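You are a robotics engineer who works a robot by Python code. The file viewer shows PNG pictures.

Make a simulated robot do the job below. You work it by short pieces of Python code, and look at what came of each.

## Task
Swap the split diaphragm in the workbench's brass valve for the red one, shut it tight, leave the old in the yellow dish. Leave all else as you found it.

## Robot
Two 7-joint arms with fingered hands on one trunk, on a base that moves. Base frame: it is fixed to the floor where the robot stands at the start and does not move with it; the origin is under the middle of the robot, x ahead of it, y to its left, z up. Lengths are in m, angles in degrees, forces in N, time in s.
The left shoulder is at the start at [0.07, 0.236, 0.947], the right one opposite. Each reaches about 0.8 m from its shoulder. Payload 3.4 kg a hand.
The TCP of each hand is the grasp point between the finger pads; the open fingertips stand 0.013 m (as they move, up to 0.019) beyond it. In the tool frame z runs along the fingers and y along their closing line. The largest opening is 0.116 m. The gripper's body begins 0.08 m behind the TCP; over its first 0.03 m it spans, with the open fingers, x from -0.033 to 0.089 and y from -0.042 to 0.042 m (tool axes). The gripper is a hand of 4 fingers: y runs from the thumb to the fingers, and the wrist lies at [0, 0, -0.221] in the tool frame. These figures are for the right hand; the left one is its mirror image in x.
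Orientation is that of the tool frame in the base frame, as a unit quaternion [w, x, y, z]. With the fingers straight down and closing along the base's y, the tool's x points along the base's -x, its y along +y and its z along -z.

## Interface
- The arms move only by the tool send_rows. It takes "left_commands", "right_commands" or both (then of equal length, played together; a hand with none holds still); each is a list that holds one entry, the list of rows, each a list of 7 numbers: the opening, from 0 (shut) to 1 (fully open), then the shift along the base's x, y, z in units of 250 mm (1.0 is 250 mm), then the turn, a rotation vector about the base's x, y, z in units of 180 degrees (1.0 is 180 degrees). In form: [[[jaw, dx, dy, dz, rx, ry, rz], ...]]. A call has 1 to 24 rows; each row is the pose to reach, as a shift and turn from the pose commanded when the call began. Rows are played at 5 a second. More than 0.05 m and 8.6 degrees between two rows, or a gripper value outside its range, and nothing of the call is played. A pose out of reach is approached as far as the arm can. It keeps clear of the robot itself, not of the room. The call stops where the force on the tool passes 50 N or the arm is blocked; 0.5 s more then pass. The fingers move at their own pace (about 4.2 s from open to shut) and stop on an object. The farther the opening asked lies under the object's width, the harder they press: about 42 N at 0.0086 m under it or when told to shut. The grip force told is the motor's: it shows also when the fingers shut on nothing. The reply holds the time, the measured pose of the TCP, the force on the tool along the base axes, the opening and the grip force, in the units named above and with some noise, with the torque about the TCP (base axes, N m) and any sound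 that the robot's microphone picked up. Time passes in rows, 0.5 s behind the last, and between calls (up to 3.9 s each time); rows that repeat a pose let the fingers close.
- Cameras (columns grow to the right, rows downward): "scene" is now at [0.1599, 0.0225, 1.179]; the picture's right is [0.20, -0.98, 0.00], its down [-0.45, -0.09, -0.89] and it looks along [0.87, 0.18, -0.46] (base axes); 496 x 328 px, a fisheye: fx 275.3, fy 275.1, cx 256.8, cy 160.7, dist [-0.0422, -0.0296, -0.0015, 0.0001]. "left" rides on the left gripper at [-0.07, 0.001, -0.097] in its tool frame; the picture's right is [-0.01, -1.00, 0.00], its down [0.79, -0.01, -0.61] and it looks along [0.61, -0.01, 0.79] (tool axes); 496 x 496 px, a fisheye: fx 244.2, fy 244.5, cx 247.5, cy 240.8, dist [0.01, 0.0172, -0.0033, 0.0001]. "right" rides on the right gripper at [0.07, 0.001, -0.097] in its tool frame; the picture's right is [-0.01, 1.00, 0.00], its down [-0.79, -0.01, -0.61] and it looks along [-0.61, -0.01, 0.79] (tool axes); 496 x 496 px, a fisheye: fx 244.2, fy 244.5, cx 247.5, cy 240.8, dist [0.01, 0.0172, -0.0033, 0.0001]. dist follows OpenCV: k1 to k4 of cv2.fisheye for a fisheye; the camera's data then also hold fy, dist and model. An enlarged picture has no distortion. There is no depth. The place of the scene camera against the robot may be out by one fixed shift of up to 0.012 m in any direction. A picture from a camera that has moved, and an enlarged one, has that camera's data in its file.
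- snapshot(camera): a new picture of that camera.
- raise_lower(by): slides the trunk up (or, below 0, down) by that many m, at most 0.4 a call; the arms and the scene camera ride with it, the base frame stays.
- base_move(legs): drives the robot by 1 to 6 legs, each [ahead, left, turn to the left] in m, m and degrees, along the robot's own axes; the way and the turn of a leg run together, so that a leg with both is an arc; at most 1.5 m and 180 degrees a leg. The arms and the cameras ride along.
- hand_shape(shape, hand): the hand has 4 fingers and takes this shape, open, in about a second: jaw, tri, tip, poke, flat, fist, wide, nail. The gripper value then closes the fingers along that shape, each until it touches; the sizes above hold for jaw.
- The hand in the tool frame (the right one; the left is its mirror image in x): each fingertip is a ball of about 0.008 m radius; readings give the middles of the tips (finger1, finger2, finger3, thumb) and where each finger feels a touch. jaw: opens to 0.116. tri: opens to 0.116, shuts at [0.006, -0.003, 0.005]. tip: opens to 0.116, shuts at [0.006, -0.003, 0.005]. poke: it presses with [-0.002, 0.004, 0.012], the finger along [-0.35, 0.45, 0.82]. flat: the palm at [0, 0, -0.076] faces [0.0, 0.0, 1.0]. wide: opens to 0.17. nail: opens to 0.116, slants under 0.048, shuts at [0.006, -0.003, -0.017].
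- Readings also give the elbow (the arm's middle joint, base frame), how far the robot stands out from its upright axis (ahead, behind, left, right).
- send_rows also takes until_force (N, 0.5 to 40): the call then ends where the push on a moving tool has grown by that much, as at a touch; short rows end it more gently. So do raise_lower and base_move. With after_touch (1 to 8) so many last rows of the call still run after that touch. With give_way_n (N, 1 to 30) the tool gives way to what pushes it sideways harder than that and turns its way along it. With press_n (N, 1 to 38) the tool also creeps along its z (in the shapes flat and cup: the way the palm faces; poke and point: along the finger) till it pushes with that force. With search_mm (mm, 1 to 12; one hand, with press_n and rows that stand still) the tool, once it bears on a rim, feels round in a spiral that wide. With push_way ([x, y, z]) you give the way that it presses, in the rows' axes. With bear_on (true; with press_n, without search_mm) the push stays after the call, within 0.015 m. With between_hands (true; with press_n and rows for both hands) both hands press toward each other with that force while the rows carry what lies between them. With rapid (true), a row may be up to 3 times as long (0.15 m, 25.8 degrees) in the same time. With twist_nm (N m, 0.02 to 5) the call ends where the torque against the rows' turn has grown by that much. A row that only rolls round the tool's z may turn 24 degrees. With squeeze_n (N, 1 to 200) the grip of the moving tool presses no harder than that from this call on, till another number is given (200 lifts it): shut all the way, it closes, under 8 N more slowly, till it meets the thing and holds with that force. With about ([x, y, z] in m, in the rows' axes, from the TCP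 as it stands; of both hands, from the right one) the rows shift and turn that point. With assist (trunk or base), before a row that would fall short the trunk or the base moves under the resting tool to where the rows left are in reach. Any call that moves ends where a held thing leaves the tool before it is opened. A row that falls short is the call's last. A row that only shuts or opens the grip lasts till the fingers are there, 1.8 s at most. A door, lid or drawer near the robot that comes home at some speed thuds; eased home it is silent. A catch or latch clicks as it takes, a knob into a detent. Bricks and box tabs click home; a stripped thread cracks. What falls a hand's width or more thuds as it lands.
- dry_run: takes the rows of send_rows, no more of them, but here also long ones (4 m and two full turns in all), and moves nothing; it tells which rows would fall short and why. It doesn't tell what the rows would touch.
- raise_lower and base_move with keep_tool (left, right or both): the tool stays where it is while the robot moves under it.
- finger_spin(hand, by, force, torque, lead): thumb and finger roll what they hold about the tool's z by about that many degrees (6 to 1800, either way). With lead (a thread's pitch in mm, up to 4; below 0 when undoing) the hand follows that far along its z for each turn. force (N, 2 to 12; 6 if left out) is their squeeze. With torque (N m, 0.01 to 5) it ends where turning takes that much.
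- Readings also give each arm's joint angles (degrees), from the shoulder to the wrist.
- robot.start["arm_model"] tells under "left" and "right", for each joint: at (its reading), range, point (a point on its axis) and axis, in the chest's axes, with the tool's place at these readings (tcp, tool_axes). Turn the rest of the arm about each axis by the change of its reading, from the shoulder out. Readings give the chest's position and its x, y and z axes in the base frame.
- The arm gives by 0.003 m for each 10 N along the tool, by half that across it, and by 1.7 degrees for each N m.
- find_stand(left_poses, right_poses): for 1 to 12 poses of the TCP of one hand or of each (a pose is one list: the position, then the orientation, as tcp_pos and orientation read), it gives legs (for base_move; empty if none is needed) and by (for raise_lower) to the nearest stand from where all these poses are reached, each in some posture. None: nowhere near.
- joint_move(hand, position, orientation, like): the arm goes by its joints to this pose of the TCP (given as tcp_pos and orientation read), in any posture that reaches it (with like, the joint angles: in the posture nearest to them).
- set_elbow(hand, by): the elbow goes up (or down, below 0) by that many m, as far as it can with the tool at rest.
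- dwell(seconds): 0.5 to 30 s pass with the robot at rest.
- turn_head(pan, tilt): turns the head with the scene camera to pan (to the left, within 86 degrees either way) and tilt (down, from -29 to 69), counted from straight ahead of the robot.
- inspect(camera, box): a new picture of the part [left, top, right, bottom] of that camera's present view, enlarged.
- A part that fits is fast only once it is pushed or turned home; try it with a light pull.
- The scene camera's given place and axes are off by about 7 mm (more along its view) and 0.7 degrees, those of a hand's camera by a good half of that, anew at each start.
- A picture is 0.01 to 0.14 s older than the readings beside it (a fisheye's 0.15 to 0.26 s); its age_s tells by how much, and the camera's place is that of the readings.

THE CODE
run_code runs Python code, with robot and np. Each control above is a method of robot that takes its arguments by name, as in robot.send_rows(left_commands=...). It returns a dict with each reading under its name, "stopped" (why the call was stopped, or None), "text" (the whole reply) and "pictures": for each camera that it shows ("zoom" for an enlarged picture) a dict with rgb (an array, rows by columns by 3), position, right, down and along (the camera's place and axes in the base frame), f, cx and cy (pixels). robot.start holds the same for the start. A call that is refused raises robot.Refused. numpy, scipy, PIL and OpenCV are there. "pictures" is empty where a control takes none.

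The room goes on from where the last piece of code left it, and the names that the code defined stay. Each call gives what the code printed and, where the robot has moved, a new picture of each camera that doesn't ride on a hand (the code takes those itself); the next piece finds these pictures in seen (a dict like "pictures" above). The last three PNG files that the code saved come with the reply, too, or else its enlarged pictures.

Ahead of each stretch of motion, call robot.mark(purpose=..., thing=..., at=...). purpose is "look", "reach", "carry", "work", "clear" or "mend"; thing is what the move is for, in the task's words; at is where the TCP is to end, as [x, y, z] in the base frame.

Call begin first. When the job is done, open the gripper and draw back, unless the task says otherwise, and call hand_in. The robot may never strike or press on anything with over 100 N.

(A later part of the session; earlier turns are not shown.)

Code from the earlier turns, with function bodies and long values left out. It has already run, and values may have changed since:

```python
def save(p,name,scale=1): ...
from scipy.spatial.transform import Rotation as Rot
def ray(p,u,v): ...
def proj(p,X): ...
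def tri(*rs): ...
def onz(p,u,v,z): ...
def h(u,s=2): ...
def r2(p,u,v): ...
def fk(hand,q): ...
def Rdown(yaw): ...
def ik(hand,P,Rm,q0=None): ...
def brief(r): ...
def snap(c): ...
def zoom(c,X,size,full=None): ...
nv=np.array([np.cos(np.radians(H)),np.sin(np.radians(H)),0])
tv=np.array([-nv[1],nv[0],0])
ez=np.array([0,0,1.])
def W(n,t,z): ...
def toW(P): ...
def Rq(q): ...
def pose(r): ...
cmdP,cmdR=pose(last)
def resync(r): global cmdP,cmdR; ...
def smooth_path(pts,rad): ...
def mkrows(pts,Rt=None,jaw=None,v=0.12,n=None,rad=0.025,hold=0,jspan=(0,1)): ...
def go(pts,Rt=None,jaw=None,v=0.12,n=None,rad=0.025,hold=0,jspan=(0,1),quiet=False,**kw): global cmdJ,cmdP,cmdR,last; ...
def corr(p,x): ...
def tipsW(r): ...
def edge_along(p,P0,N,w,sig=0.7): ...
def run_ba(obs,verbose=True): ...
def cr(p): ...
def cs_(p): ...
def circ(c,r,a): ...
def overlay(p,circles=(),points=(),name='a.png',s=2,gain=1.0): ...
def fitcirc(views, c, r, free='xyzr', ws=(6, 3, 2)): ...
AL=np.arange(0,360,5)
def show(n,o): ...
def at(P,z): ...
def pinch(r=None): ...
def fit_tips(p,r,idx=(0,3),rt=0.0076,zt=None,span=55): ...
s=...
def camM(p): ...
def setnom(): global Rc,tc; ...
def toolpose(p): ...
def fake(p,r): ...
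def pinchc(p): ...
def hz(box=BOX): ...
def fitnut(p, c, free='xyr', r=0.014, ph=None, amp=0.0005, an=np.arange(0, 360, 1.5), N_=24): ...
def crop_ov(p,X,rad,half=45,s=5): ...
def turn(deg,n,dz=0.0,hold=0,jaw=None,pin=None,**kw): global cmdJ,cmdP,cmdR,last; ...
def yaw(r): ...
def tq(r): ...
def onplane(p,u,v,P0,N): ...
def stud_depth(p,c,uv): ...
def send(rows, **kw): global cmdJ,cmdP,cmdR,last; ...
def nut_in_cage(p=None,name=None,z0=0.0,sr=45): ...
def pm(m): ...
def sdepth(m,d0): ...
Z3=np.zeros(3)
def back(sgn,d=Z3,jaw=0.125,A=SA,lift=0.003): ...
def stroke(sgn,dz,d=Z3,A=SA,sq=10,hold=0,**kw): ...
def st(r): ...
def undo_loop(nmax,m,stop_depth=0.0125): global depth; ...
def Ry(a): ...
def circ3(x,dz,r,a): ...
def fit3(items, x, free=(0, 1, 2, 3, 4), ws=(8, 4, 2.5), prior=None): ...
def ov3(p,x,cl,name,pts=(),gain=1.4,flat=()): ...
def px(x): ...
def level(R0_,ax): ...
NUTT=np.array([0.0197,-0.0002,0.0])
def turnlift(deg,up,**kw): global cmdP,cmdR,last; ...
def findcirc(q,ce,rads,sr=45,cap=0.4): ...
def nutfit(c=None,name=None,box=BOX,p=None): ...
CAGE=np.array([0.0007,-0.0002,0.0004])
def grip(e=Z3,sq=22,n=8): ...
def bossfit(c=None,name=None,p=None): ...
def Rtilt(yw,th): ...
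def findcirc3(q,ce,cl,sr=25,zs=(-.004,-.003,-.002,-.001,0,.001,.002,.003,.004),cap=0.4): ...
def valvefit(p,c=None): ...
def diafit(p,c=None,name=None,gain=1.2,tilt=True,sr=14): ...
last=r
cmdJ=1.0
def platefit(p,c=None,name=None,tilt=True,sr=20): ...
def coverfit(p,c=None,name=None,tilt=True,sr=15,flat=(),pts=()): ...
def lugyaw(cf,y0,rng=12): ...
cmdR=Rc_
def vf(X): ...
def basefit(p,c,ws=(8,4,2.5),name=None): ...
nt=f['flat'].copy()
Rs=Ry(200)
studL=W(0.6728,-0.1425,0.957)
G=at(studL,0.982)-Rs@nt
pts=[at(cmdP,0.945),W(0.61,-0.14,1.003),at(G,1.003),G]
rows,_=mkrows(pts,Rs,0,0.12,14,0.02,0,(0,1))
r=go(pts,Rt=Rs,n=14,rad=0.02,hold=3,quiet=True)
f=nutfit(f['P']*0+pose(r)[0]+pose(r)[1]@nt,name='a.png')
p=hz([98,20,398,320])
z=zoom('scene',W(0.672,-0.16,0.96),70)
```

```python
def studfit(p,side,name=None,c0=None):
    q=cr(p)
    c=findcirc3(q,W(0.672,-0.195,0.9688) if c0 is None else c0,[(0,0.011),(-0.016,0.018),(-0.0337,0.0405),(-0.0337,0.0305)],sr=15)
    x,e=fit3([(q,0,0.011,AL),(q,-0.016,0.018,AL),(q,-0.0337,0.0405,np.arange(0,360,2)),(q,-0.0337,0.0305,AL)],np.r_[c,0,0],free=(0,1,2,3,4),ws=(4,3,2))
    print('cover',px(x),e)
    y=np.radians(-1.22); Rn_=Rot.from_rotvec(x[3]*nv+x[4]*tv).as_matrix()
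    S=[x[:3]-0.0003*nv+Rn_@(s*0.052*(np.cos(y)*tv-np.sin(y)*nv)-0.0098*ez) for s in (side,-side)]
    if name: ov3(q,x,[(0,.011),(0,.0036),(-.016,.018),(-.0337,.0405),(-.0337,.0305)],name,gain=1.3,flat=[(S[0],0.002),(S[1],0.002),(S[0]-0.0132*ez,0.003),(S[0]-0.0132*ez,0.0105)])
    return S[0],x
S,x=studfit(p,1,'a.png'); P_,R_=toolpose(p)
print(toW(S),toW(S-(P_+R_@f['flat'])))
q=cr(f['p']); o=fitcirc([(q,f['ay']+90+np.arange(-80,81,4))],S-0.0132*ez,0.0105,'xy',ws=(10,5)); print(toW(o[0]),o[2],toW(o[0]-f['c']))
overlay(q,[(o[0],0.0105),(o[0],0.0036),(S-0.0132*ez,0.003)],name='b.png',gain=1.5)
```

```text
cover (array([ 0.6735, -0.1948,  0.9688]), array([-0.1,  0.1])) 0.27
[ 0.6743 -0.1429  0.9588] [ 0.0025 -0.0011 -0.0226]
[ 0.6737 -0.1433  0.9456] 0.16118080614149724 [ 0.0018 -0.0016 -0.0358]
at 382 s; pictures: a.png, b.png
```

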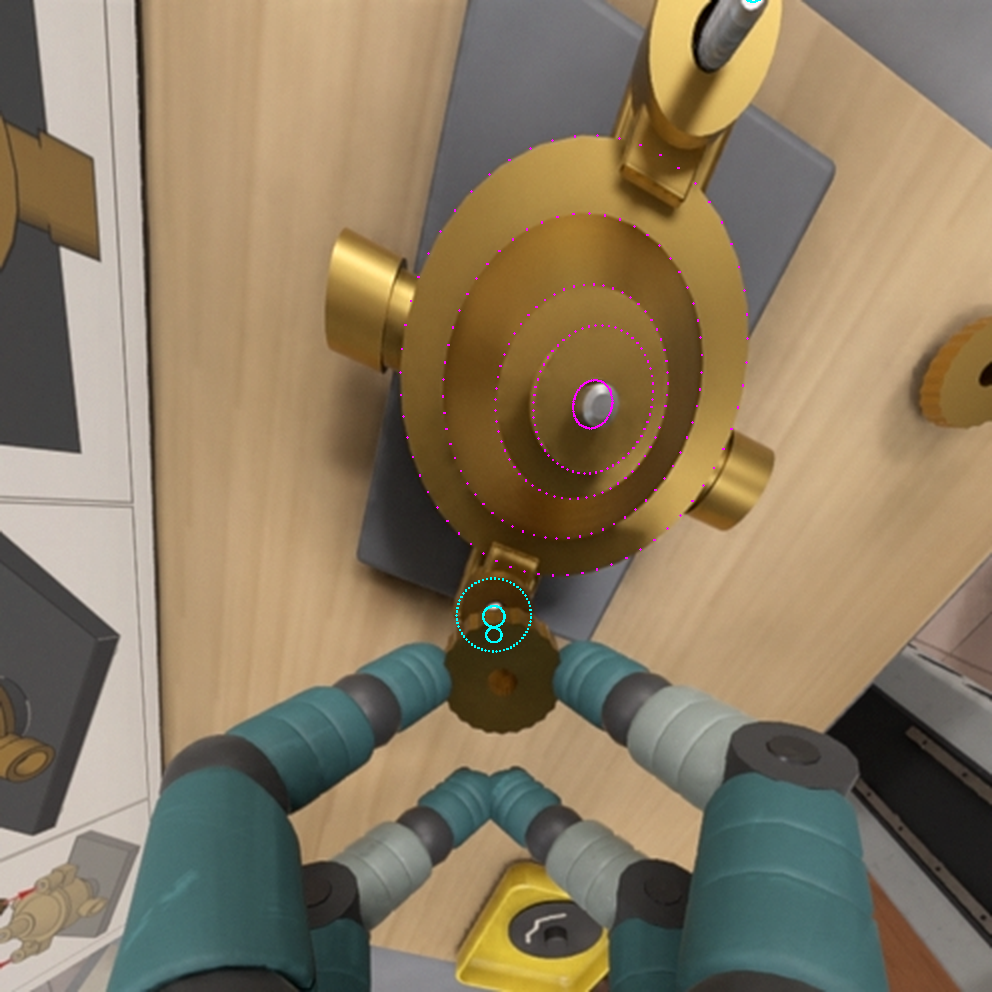

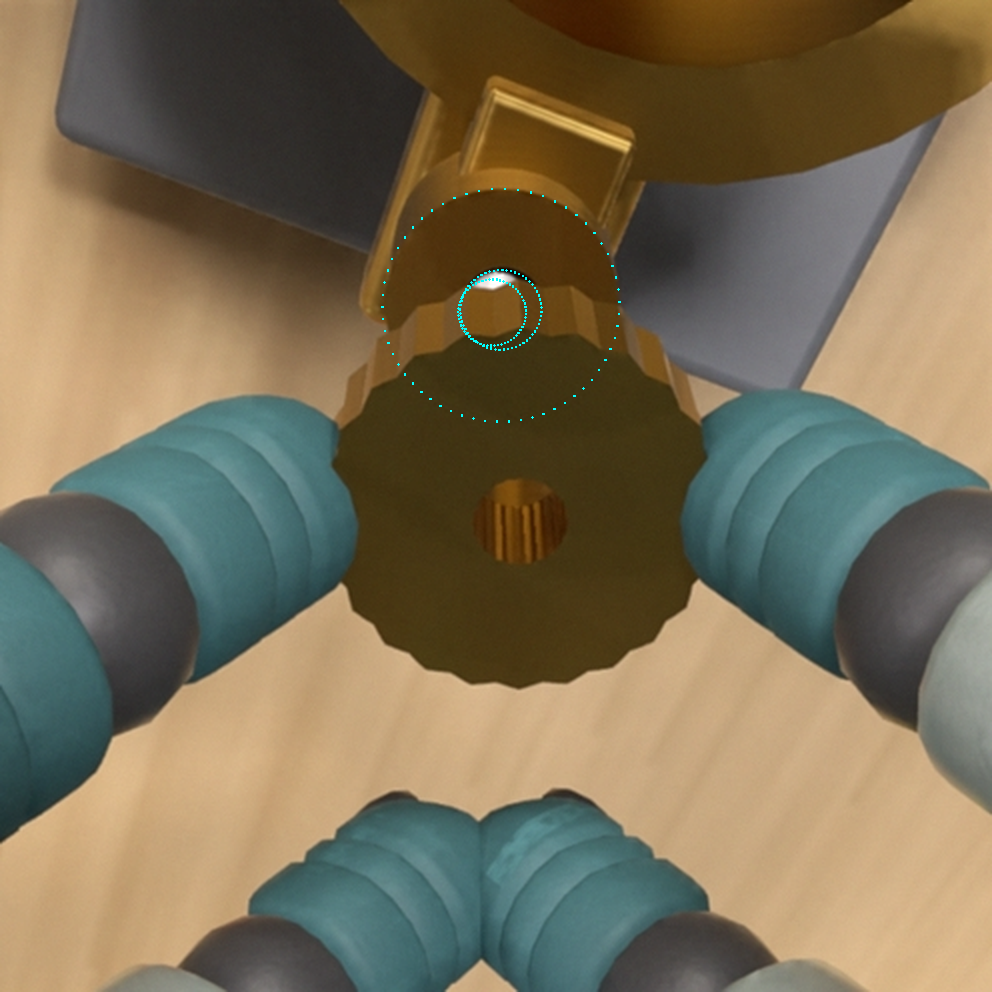

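```python
e=0.0021*nv-0.0011*tv
zs=[0.0015,0.004,0.007,0.0095,0.012,0.0135,0.015,0.016,0.017,0.018,0.019]
rows=[(0,e*min(1,(i+1)/2)-z_*ez,0) for i,z_ in enumerate(zs)]; rows+=[rows[-1]]*2
r=send(rows,until_force=2.5); st(r)
f=nutfit(pose(r)[0]+pose(r)[1]@nt,name='a.png'); print(sdepth(f,0.006))
p=hz([98,20,398,320]); S,x=studfit(p,1); P_,R_=toolpose(p); print(toW(S),toW(S-(P_+R_@f['flat'])))
z=zoom('scene',W(0.672,-0.15,0.955),70); save(z,'c.png',2)
```

```text
384.7 stopped in row 13 (right hand): the force on the tool changed by as much as was asked; the commanded pose now lies on the row's line, as far along as the tool got P [ 0.6698 -0.1244  0.9649] F [-0.2  1.   1.3] M [0.0, 0.0, 0.0] op 0.0144 12.9 j7 -141.1 []
nut (array([ 0.6743, -0.1421,  0.9635]), array([1.1, 0.1])) 0.69 tool [0.0188 0.0012 0.0006] flat [ 0.0191  0.0012 -0.0001] 0.019 ph 4.96 rel 0.0
(np.float64(0.00591), 0.01)
cover (array([ 0.6739, -0.1944,  0.9687]), array([-0. , -0.1])) 0.32
[ 0.6747 -0.1424  0.9589] [ 0.0003  0.     -0.0053]
at 385 s; pictures: scene, a.png, c.png
```

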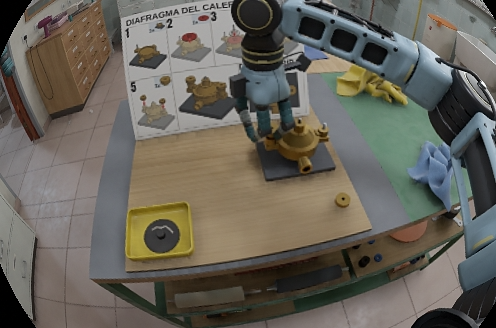

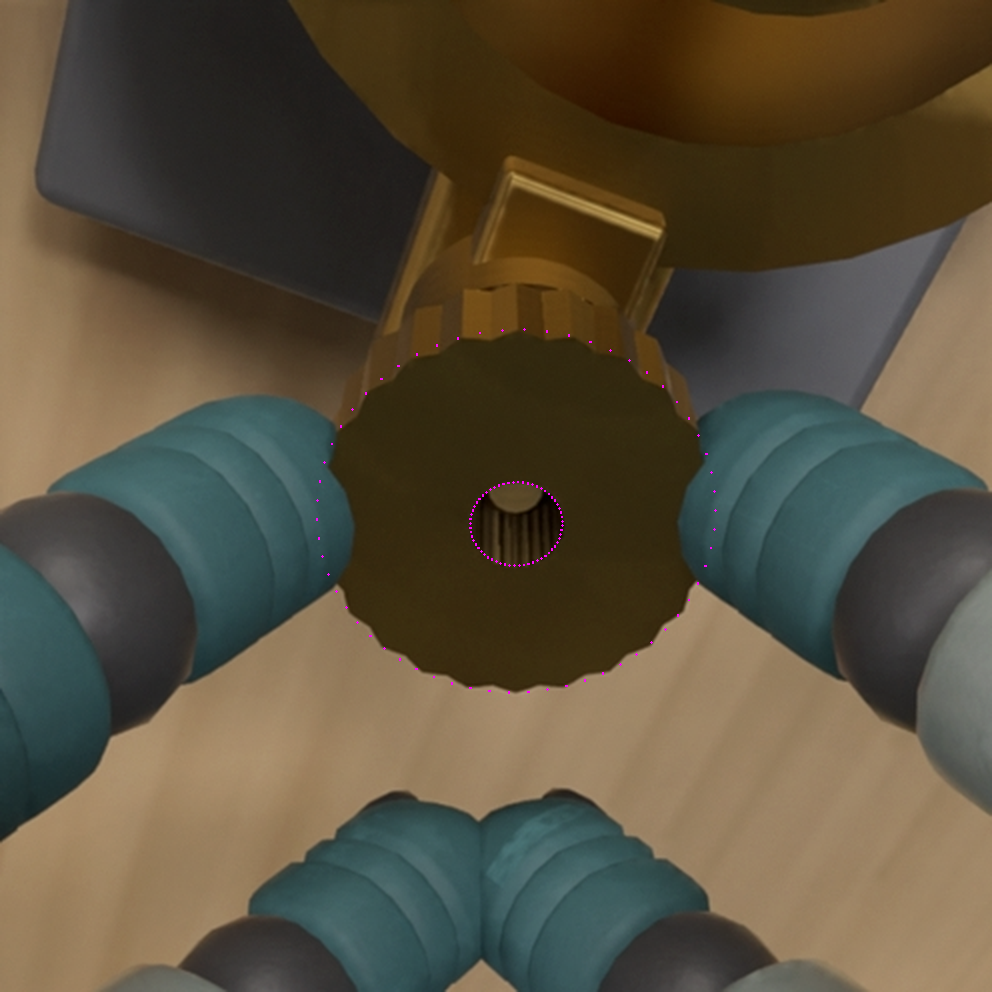

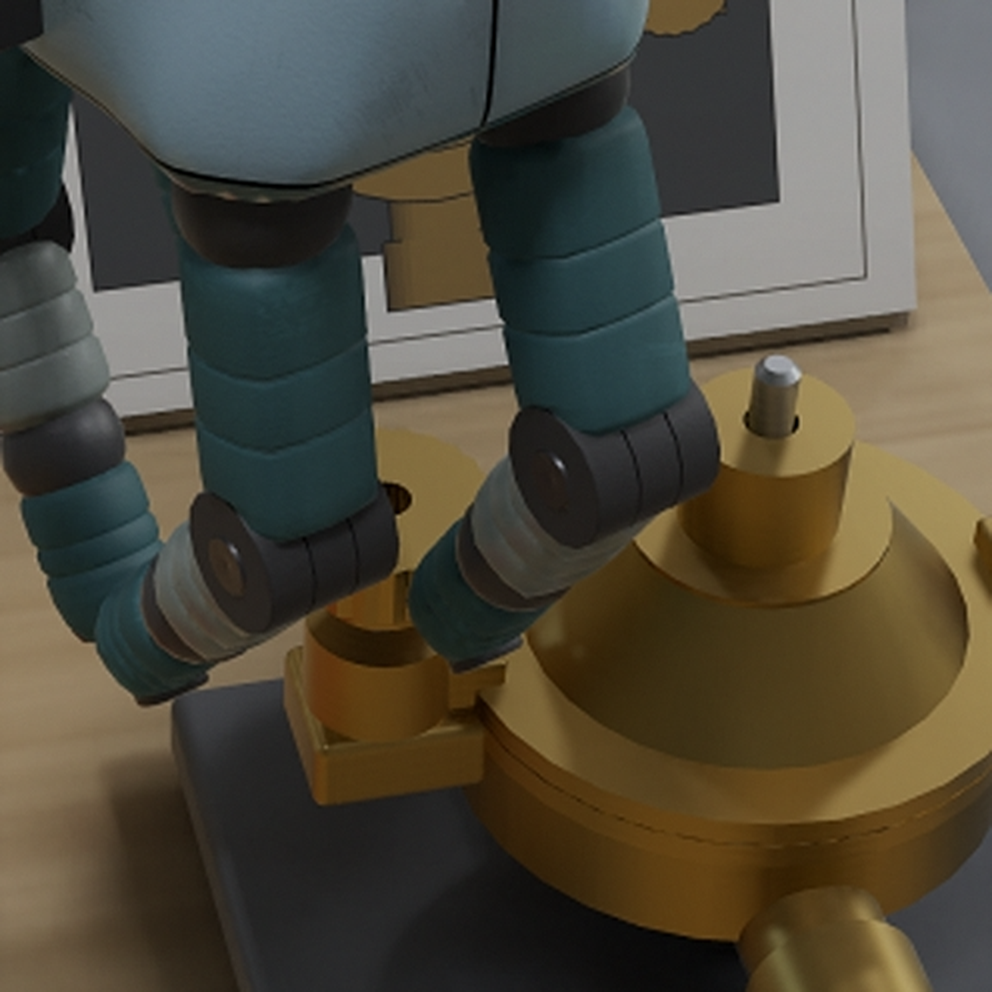

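```python
Rm=f['Rm']; d=Rm@(f['flat']-CAGE)
robot.mark(purpose='work',thing='left nut',at=[float(a) for a in cmdP+d-0.004*ez])
rows=[(0.33,Z3,0)]+[(0.33,d*s,8*s) for s in (0.2,0.55,0.85,1)]+[(0.125,d,8)]+[(0.125,d,8)]
r=send(rows); st(r); print([l for l in r['text'].split('\n') if 'touch' in l])
m=nut_in_cage(name='a.png'); pm(m); print(sdepth(m,0.006))
```

```text
388.4 None P [ 0.673  -0.1416  0.964 ] F [-0.1  0.1  0.2] M [-0.01, -0.01, -0.02] op 0.0153 0.1 j7 -151.4 []
[]
nut [ 0.6738 -0.1425  0.9648] {'tool': array([ 0.0004, -0.0003,  0.0002]), 'off': array([ 0.0004, -0.0003, -0.0002]), 'res': 0.014, 'phrel': 7.2}
(np.float64(0.00594), 0.1)
at 388 s; pictures: scene, a.png
```

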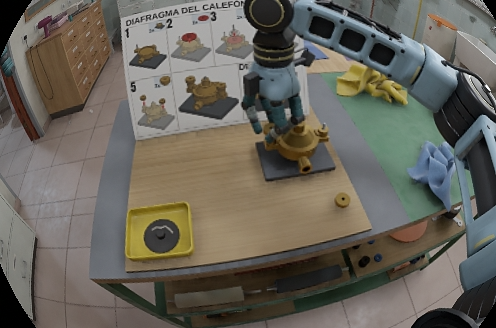

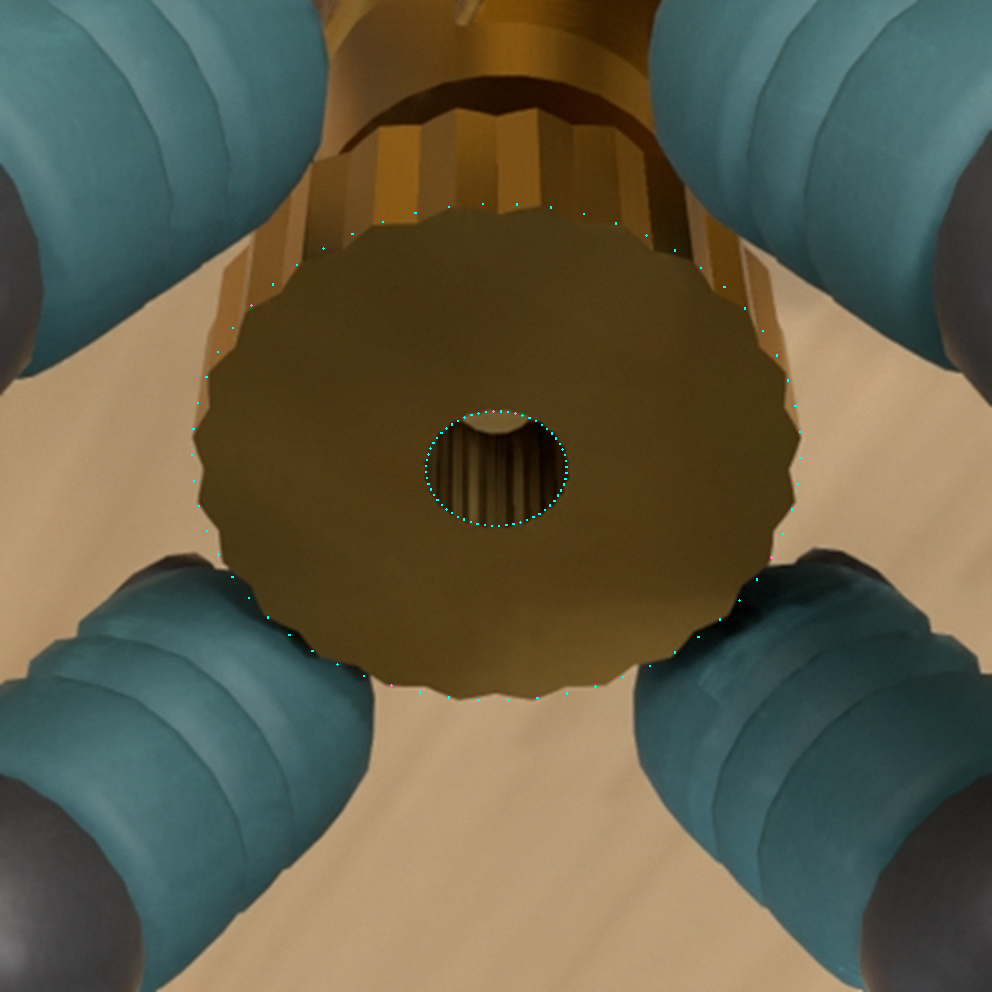

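```python
r=stroke(-1,-0.00086,hold=1); st(r)
m=nut_in_cage(name='a.png'); pm(m); print(sdepth(m,0.0052))
```

```text
392.9 None P [ 0.6727 -0.1423  0.9623] F [-1.1 -1.  -0.5] M [0.05, -0.03, 0.03] op 0.0 10.1 j7 162.7 []
nut [ 0.675  -0.1426  0.964 ] {'tool': array([ 0.0008, -0.0009, -0.0003]), 'off': array([0.001 , 0.0006, 0.0003]), 'res': 0.023, 'phrel': 7.6}
(np.float64(0.00507), 0.09)
at 393 s; pictures: scene, a.png
```

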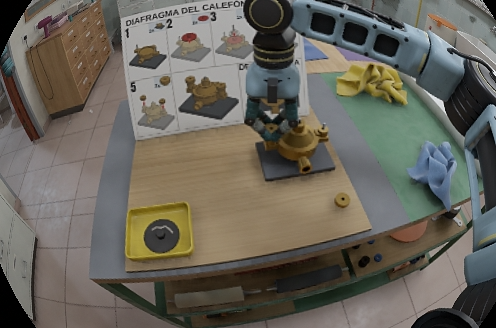

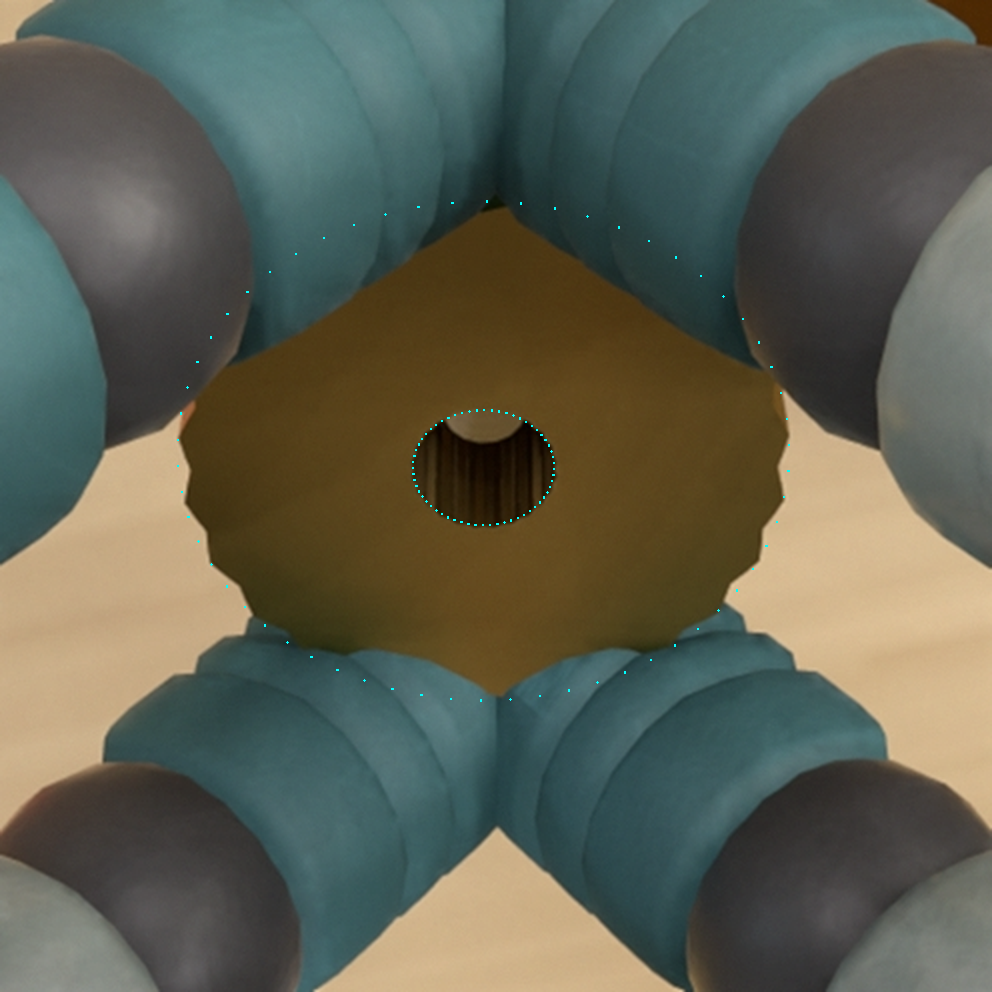

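```python
def rundown(k,dep,d0=Z3):
    for i in range(k):
        r=back(+1,d0); d0=Z3
        if r['stopped']: st(r); return dep
        m=nut_in_cage(); e=m['Rm']@(m['tool']-CAGE); print('open',toW(e),m['res'])
        if np.linalg.norm(e)>0.003: return dep
        r=stroke(-1,-0.00086,hold=1); st(r)
        m=nut_in_cage(name='a.png'); pm(m); s=sdepth(m,dep-0.00087); print(s)
        if r['stopped'] or abs(s[0]-(dep-0.00087))>0.0003: return s[0]
        dep=s[0]
        e2=m['Rm']@(m['tool']-CAGE); d0=0.6*(e+e2)/2
        if np.linalg.norm(d0)<0.0005: d0=Z3
    return dep
dep=rundown(3,0.00507,0.0003*nv+0.0003*ez)
```

```text
open [-0.0005  0.0007  0.0003] 0.014
401.9 None P [ 0.6737 -0.142   0.9603] F [-4.5  1.5 -0.4] M [0.04, 0.06, 0.03] op 0.0001 10.4 j7 162.8 []
nut [ 0.6748 -0.1422  0.9627] {'tool': array([ 0.0008, -0.0006, -0.0005]), 'off': array([0.0009, 0.0003, 0.0005]), 'res': 0.018, 'phrel': 2.6}
(np.float64(0.00424), 0.21)
open [-0.0008  0.0001 -0.0004] 0.016
410.4 None P [ 0.6743 -0.1417  0.9615] F [-3.8  0.3  0.3] M [0.0, -0.01, 0.02] op 0.0 10.0 j7 162.9 []
nut [ 0.6741 -0.1425  0.9608] {'tool': array([ 0.0008, -0.0005, -0.0007]), 'off': array([0.0009, 0.0002, 0.0007]), 'res': 0.015, 'phrel': 1.6}
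(np.float64(0.00342), 0.2)
open [-0.0002  0.0002 -0.0003] 0.016
419.5 None P [ 0.6747 -0.1419  0.9614] F [-1.8 -0.7  0.3] M [-0.03, 0.03, 0.03] op 0.0001 10.6 j7 163.2 []
nut [ 0.6747 -0.1421  0.9618] {'tool': array([ 0.0005, -0.0006, -0.0006]), 'off': array([0.0007, 0.0004, 0.0006]), 'res': 0.019, 'phrel': 12.3}
(np.float64(0.00256), 0.1)
at 419 s; pictures: scene, a.png
```

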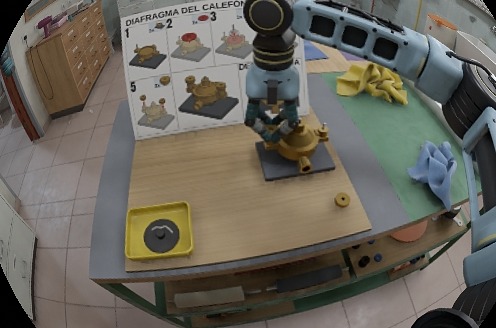

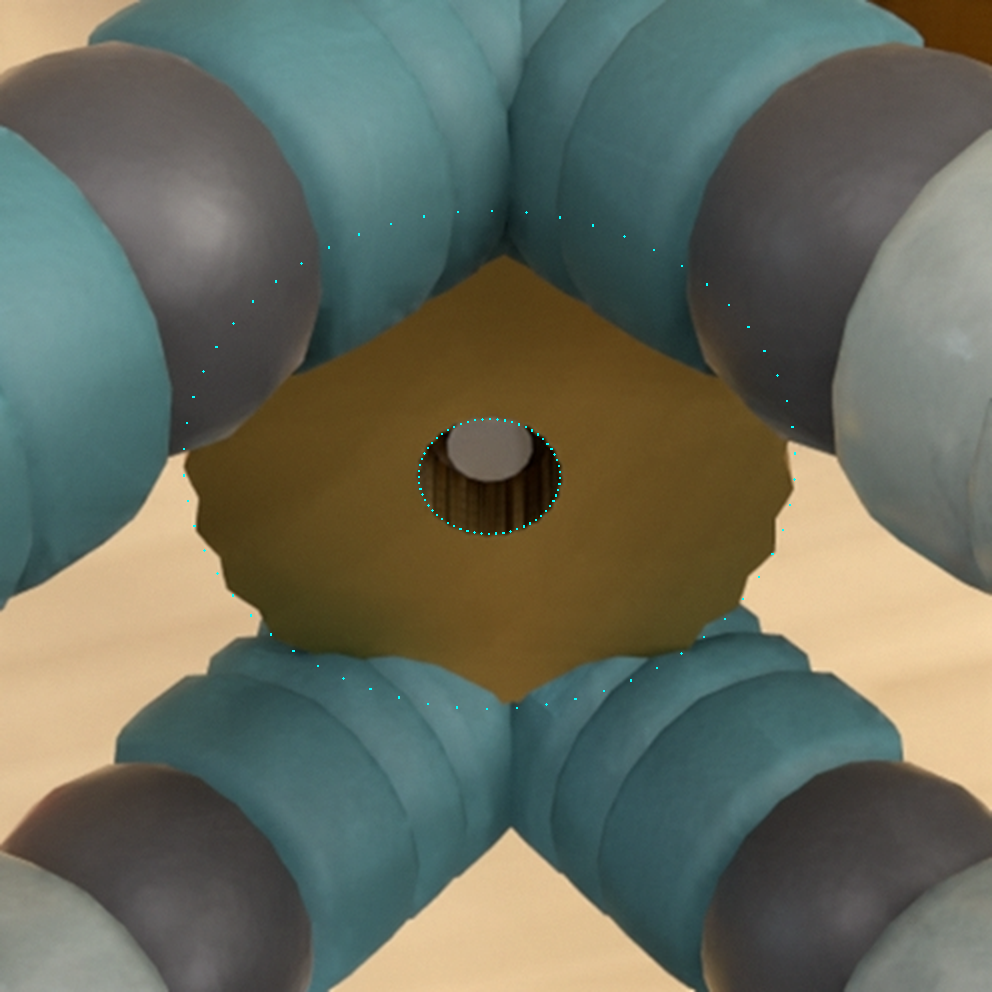

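```python
r=back(+1,0.0002*ez); 
m0=nut_in_cage(); pm(m0); print(m0['ph'],m0['ay'],sdepth(m0,0.0025))
angs=[22*i for i in range(1,9)]+[190,200,208,216,224,232,240,248,256]
rows=[(0,Z3,0)]+[(0,-ez*min(a,215)/360*0.001,-a) for a in angs]; rows+=[rows[-1]]*3
r=send(rows,squeeze_n=10,twist_nm=0.2); st(r)
m=nut_in_cage(name='a.png'); pm(m); print(m['ph'],m['ay'],sdepth(m,0.002)); brief(r)
```

```text
nut [ 0.6747 -0.144   0.9607] {'tool': array([0.0001, 0.0005, 0.0002]), 'off': array([-0.0004, -0.0004, -0.0002]), 'res': 0.017, 'phrel': 13.8}
11.8 -151.99190456161196 (np.float64(0.00256), 0.09)
429.5 None P [ 0.6743 -0.1419  0.9595] F [-1.6 -1.3 -0.1] M [0.0, 0.0, 0.01] op 0.0002 10.4 j7 104.5 []
nut [ 0.6753 -0.1423  0.9606] {'tool': array([ 0.0007, -0.0006, -0.0002]), 'off': array([0.0002, 0.0009, 0.0002]), 'res': 0.016, 'phrel': 8.9}
5.78 -48.102586042812675 (np.float64(0.00194), 0.09)
clock: 429.5
right_tcp_pos: [0.6688, 0.1657, 0.9595]
right_orientation: [0.001, 0.831, 0.557, 0.002]
right_force: [-1.4, -1.5, 0.3]
right_mean force: [-0.87, -1.9, -0.13]
right_moment: [0.0, 0.0, 0.01]
right_opening: 0.0002
right_finger_force: 10.4
right_shape: tip
right_fingertips: [[0.019, 0.0058, 0.0038], [-0.0182, 0.0062, 0.0034], [-0.0198, -0.0046, 0.0035], [0.019, -0.0054, 0.0044]]
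right_touch: [-, -, [-0.015, -0.0024, 0.0035], -]
right_joint angles: [101.1, 33.3, -88.7, 89.2, 98.6, -97.3, 104.5]
right joints allow a turn about the tool's z of: [70.0, -270.0]
robot x, y, heading: [0.1651, 0.067, 25.8]
chest position: [0.1617, 0.0647, 1.0909]
at 429 s; pictures: scene, a.png
```

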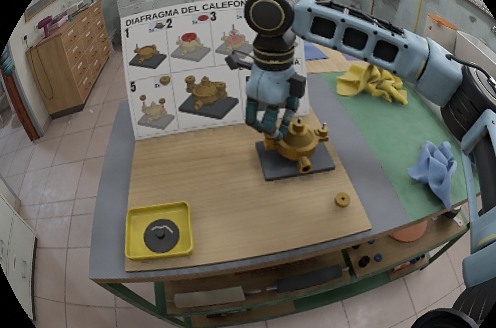

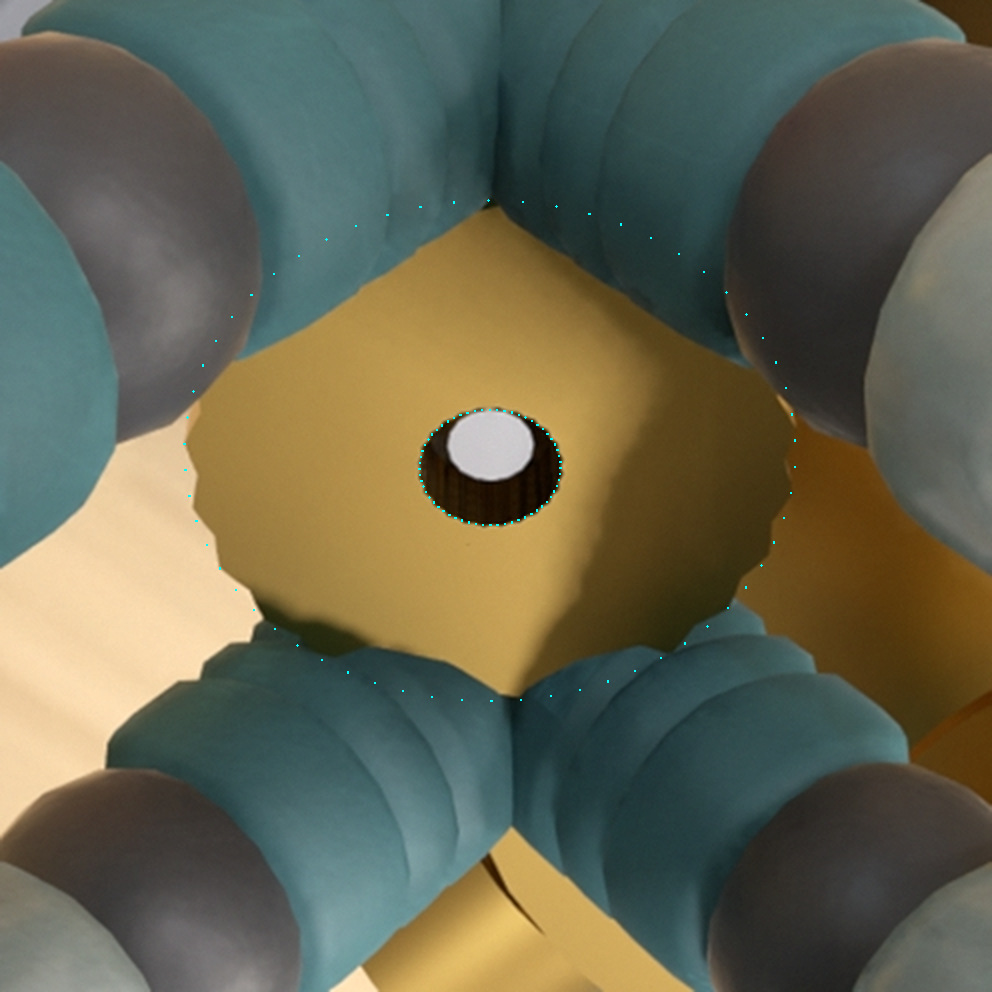

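```python
snugL=dict(m)
robot.mark(purpose='clear',thing='left nut',at=[float(a) for a in at(cmdP,1.005)])
r=send([(0.14,Z3,0)]); st(r); tch=[l for l in r['text'].split('\n') if 'touch' in l]; print(tch)
def go_lin(pts,Rt,jaw,n,rad=0.02,hold=3,jspan=(0,1),**kw):
    global cmdP,cmdR,cmdJ,last
    rows,j1=mkrows(pts,None,jaw,0.12,n,rad,0,jspan); n=len(rows)
    w=np.minimum(np.minimum(np.arange(1,n+1)/2,1),np.arange(n,0,-1)/4); s=np.cumsum(w)/w.sum()
    rv=Rot.from_matrix(Rt@cmdR.T).as_rotvec()/np.pi
    rows=[list(a[:4])+[float(x) for x in rv*k] for a,k in zip(rows,s)]; rows+=[rows[-1]]*hold
    print(len(rows),np.diff(np.r_[0,s]).max()*np.linalg.norm(rv)*180,rv*180,robot.dry_run(right_commands=[rows])['text'][:40])
    r=robot.send_rows(right_commands=[rows],**kw); last=r; cmdJ=j1
    if r['stopped']: resync(r)
    else: cmdP=np.array(pts[-1],float); cmdR=Rt
    return r
if not tch:
    Rn=Ry(95); nutR=W(0.5455,-0.2474,0.8865); G=nutR-Rn@NUTT
    robot.mark(purpose='reach',thing='right nut',at=[float(a) for a in G])
    r=go_lin([at(cmdP,1.008),W(0.59,-0.215,1.008),at(G,0.965),at(G,0.915)],Rn,0.33,20,jspan=(0.35,0.8)); st(r)
    f=nutfit(nutR,name='a.png',box=[168,100,328,260]); print(toW(f['c']-f['P']-Rn@NUTT))
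    z=zoom('scene',W(0.672,-0.17,0.95),80); save(z,'b.png',2)
```

```text
430.7 None P [ 0.6746 -0.1412  0.9603] F [-1.1 -0.6 -0.7] M [-0.02, -0.01, -0.02] op 0.017 0.0 j7 104.4 []
[]
23 7.95030863311478 [ -0.4758   0.4785 143.104 ] every row is in reach
right fingertips a
435.4 None P [ 0.5641 -0.246   0.9125] F [-0.4  0.1  0.1] M [0.01, -0.01, 0.03] op 0.0383 0.1 j7 -36.6 []
nut (array([ 0.5452, -0.2469,  0.8871]), array([ 0.1, -0.3])) 0.25 tool [0.0181 0.0014 0.0276] flat [0.0181 0.0014 0.0276] 0.024 ph 8.02 rel 3.0
[ 0.0015  0.0016 -0.0276]
at 435 s; pictures: scene, a.png, b.png
```

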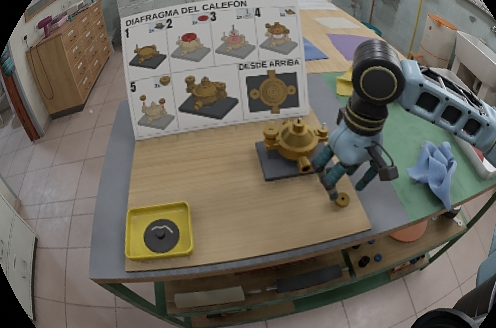

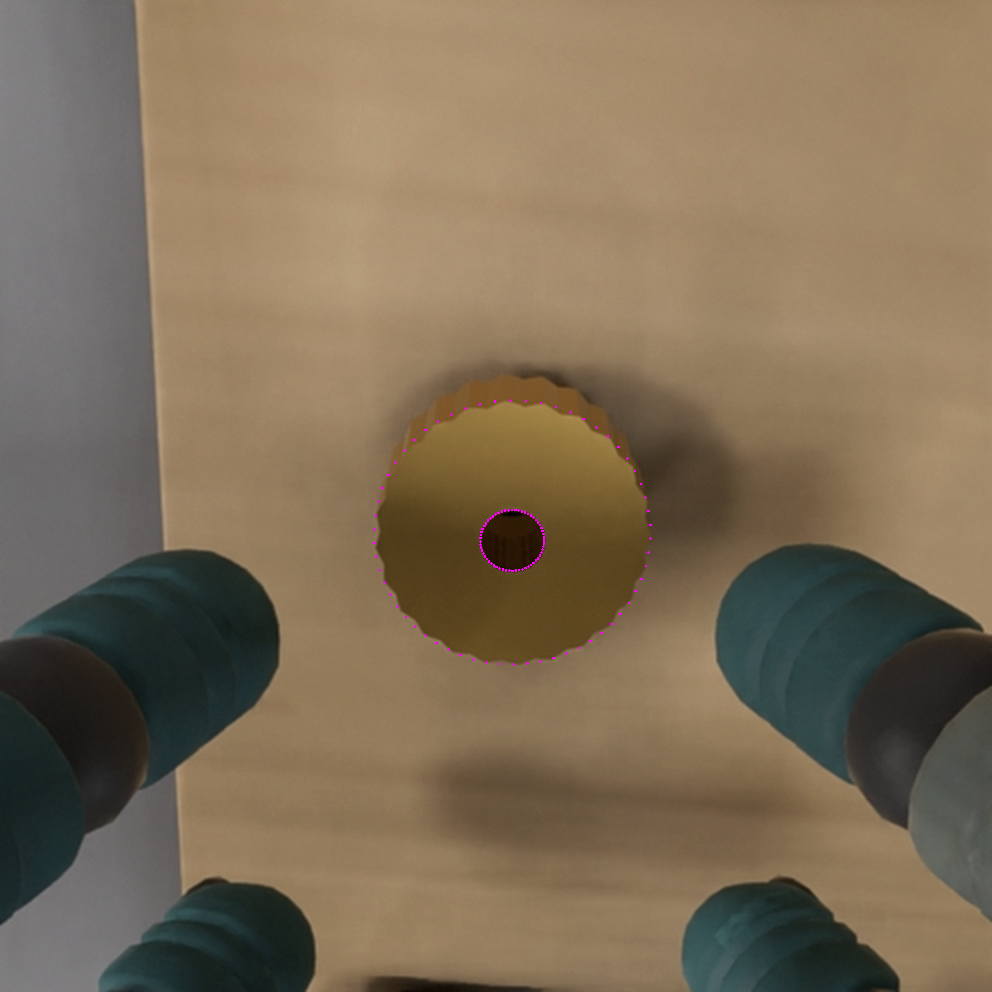

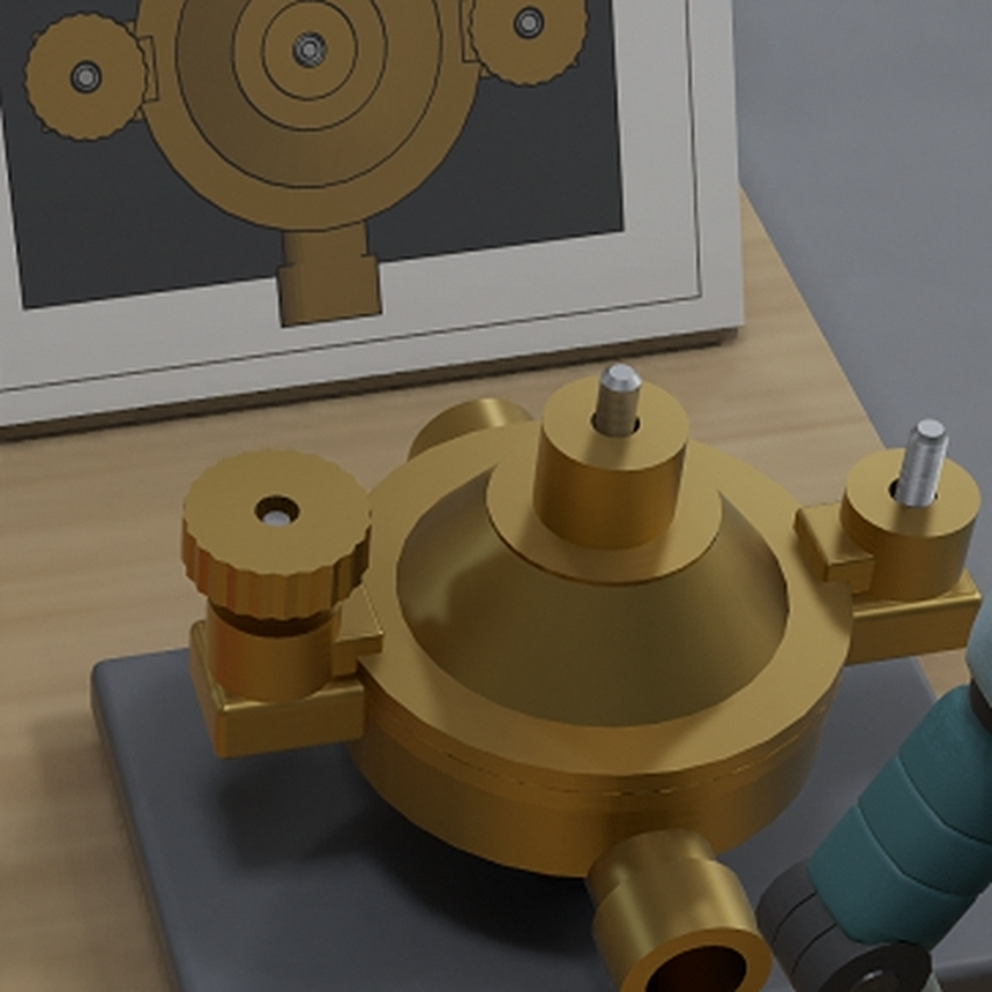

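```python
d=f['c']-f['P']-Rn@NUTT+0.0004*ez
r=go([cmdP+d],n=5,hold=2,quiet=True); st(r); print([l for l in r['text'].split('\n') if 'touch' in l])
f=nutfit(name='b.png'); e=f['c']-f['P']-f['Rm']@NUTT; print(toW(e))
if np.linalg.norm(e)<0.003:
    r=grip(0.5*e if np.linalg.norm(e)>0.001 else Z3,sq=13,n=3); st(r); print(r['right_fingertips'],[l for l in r['text'].split('\n') if 'touch' in l])
    f=nutfit(name='a.png')
```

```text
436.9 None P [ 0.5661 -0.2445  0.8863] F [ 0.3  0.1 -0.5] M [-0.02, 0.0, -0.03] op 0.0383 0.0 j7 -36.7 []
[]
nut (array([ 0.5457, -0.2469,  0.8852]), array([0.1, 0.4])) 0.4 tool [0.02   0.0001 0.0005] flat [0.0198 0.0002 0.001 ] 0.019 ph 7.87 rel 2.8
[-0.0001  0.0003 -0.001 ]
439.8 None P [ 0.5657 -0.2445  0.8867] F [-0.1  0.   0. ] M [0.02, 0.0, -0.04] op 0.014 13.2 j7 -36.6 []
[[0.0186, 0.0195, 0.0041], [-0.0187, 0.0061, 0.0053], [-0.0186, -0.0051, 0.005], [0.0181, -0.0176, 0.0038]] ['right_touch: [[0.018, 0.0142, 0.0037], -, -, [0.0197, -0.0139, 0.004]]']
nut (array([ 0.5455, -0.2467,  0.8865]), array([-0.6, -0.9])) 0.47 tool [ 0.0196  0.0001 -0.0003] flat [ 0.0198  0.0001 -0.0007] 0.035 ph 6.81 rel 1.9
at 440 s; pictures: scene, b.png, a.png
```

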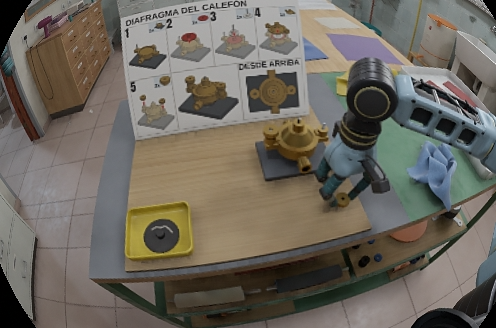

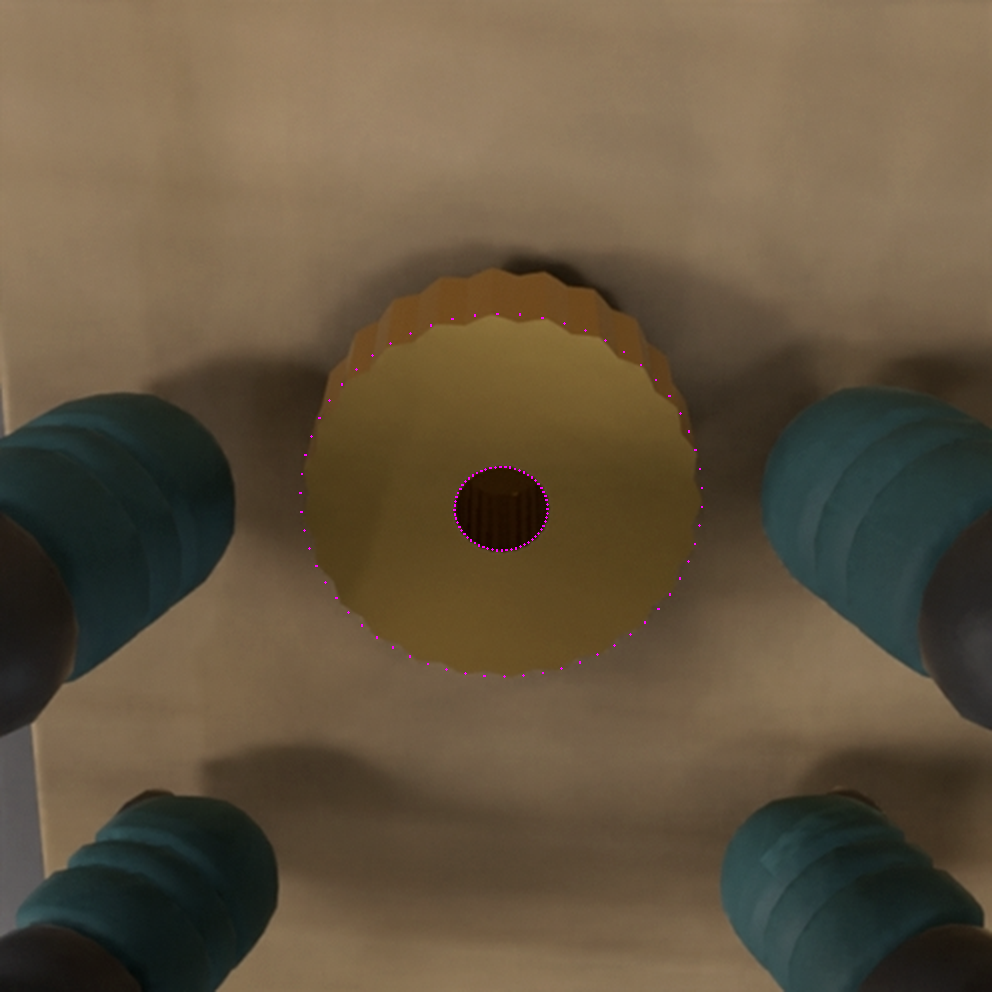

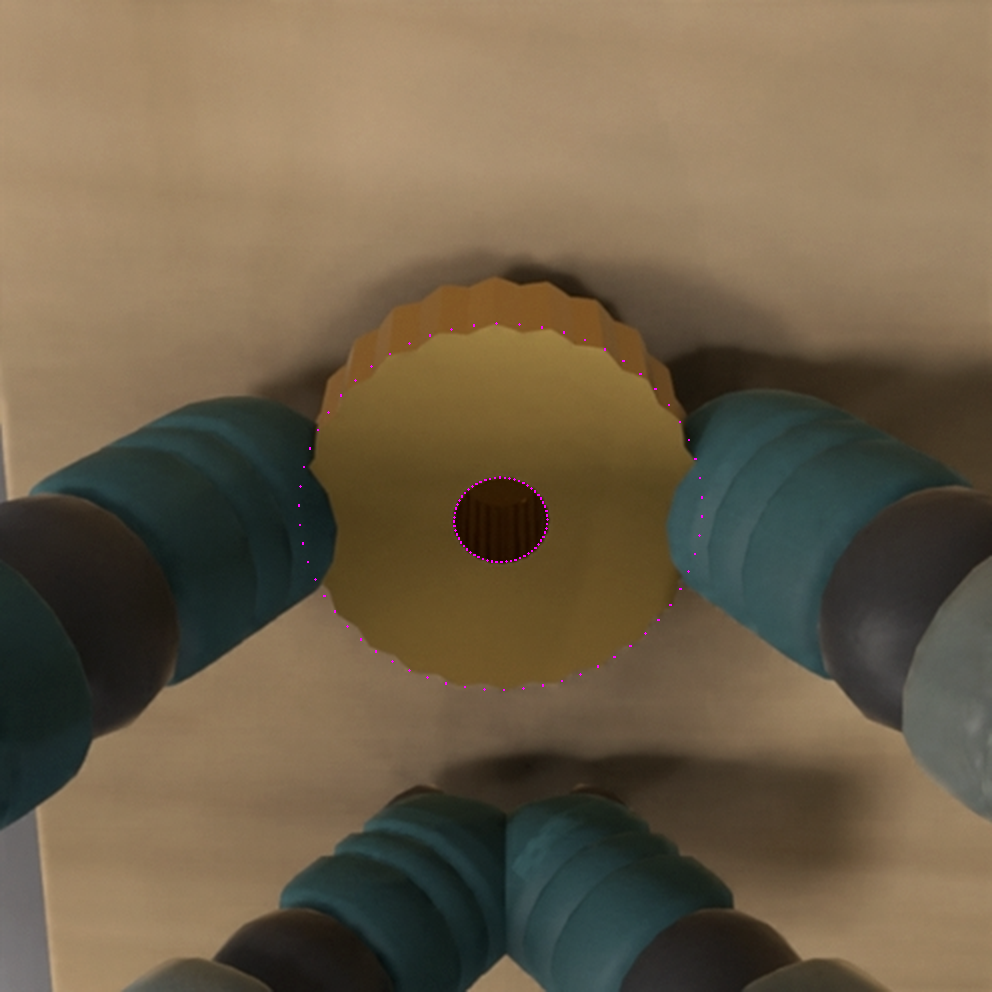

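```python
nt=f['flat'].copy()
Rs=Ry(22)
studR=W(0.6712,-0.2458,0.957)
G=at(studR,0.983)-Rs@nt
robot.mark(purpose='carry',thing='right nut',at=[float(a) for a in at(G,0.964)])
pts=[at(cmdP,0.945),W(0.615,-0.256,1.003),at(G,1.003),G]
r=go(pts,Rt=Rs,n=14,rad=0.02,hold=3,quiet=True); st(r)
f=nutfit(pose(r)[0]+pose(r)[1]@nt,name='b.png')
p=hz([98,20,398,320]); S,x=studfit(p,-1,'a.png'); P_,R_=toolpose(p); eS=S-(P_+R_@f['flat']); print(toW(S),toW(eS))
q=cr(f['p']); o=fitcirc([(q,f['ay']+90+np.arange(-80,81,4))],S-0.0132*ez,0.0105,'xy',ws=(10,5)); print(toW(o[0]),o[2],toW(o[0]-f['c']))
overlay(q,[(o[0],0.0105),(o[0],0.0036),(S-0.0132*ez,0.003)],name='b.png',gain=1.5)
z=zoom('scene',W(0.672,-0.24,0.96),70); save(z,'c.png',2)
```

```text
443.3 None P [ 0.6779 -0.2651  0.9815] F [-0.   0.1 -0.2] M [-0.04, -0.04, -0.01] op 0.0139 13.1 j7 19.7 []
nut (array([ 0.6689, -0.2464,  0.9816]), array([-1., -0.])) 0.48 tool [ 0.0196  0.0001 -0.0002] flat [ 0.0197  0.0001 -0.0006] 0.029 ph 8.64 rel 1.7
cover (array([ 0.6703, -0.1933,  0.9692]), array([-0.2, -0.1])) 0.23
[ 0.6689 -0.2453  0.9595] [ 0.0001  0.0009 -0.0225]
[ 0.67   -0.2448  0.9463] 0.14805201608342064 [ 0.0012  0.0014 -0.0357]
at 443 s; pictures: scene, a.png, b.png, c.png
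```

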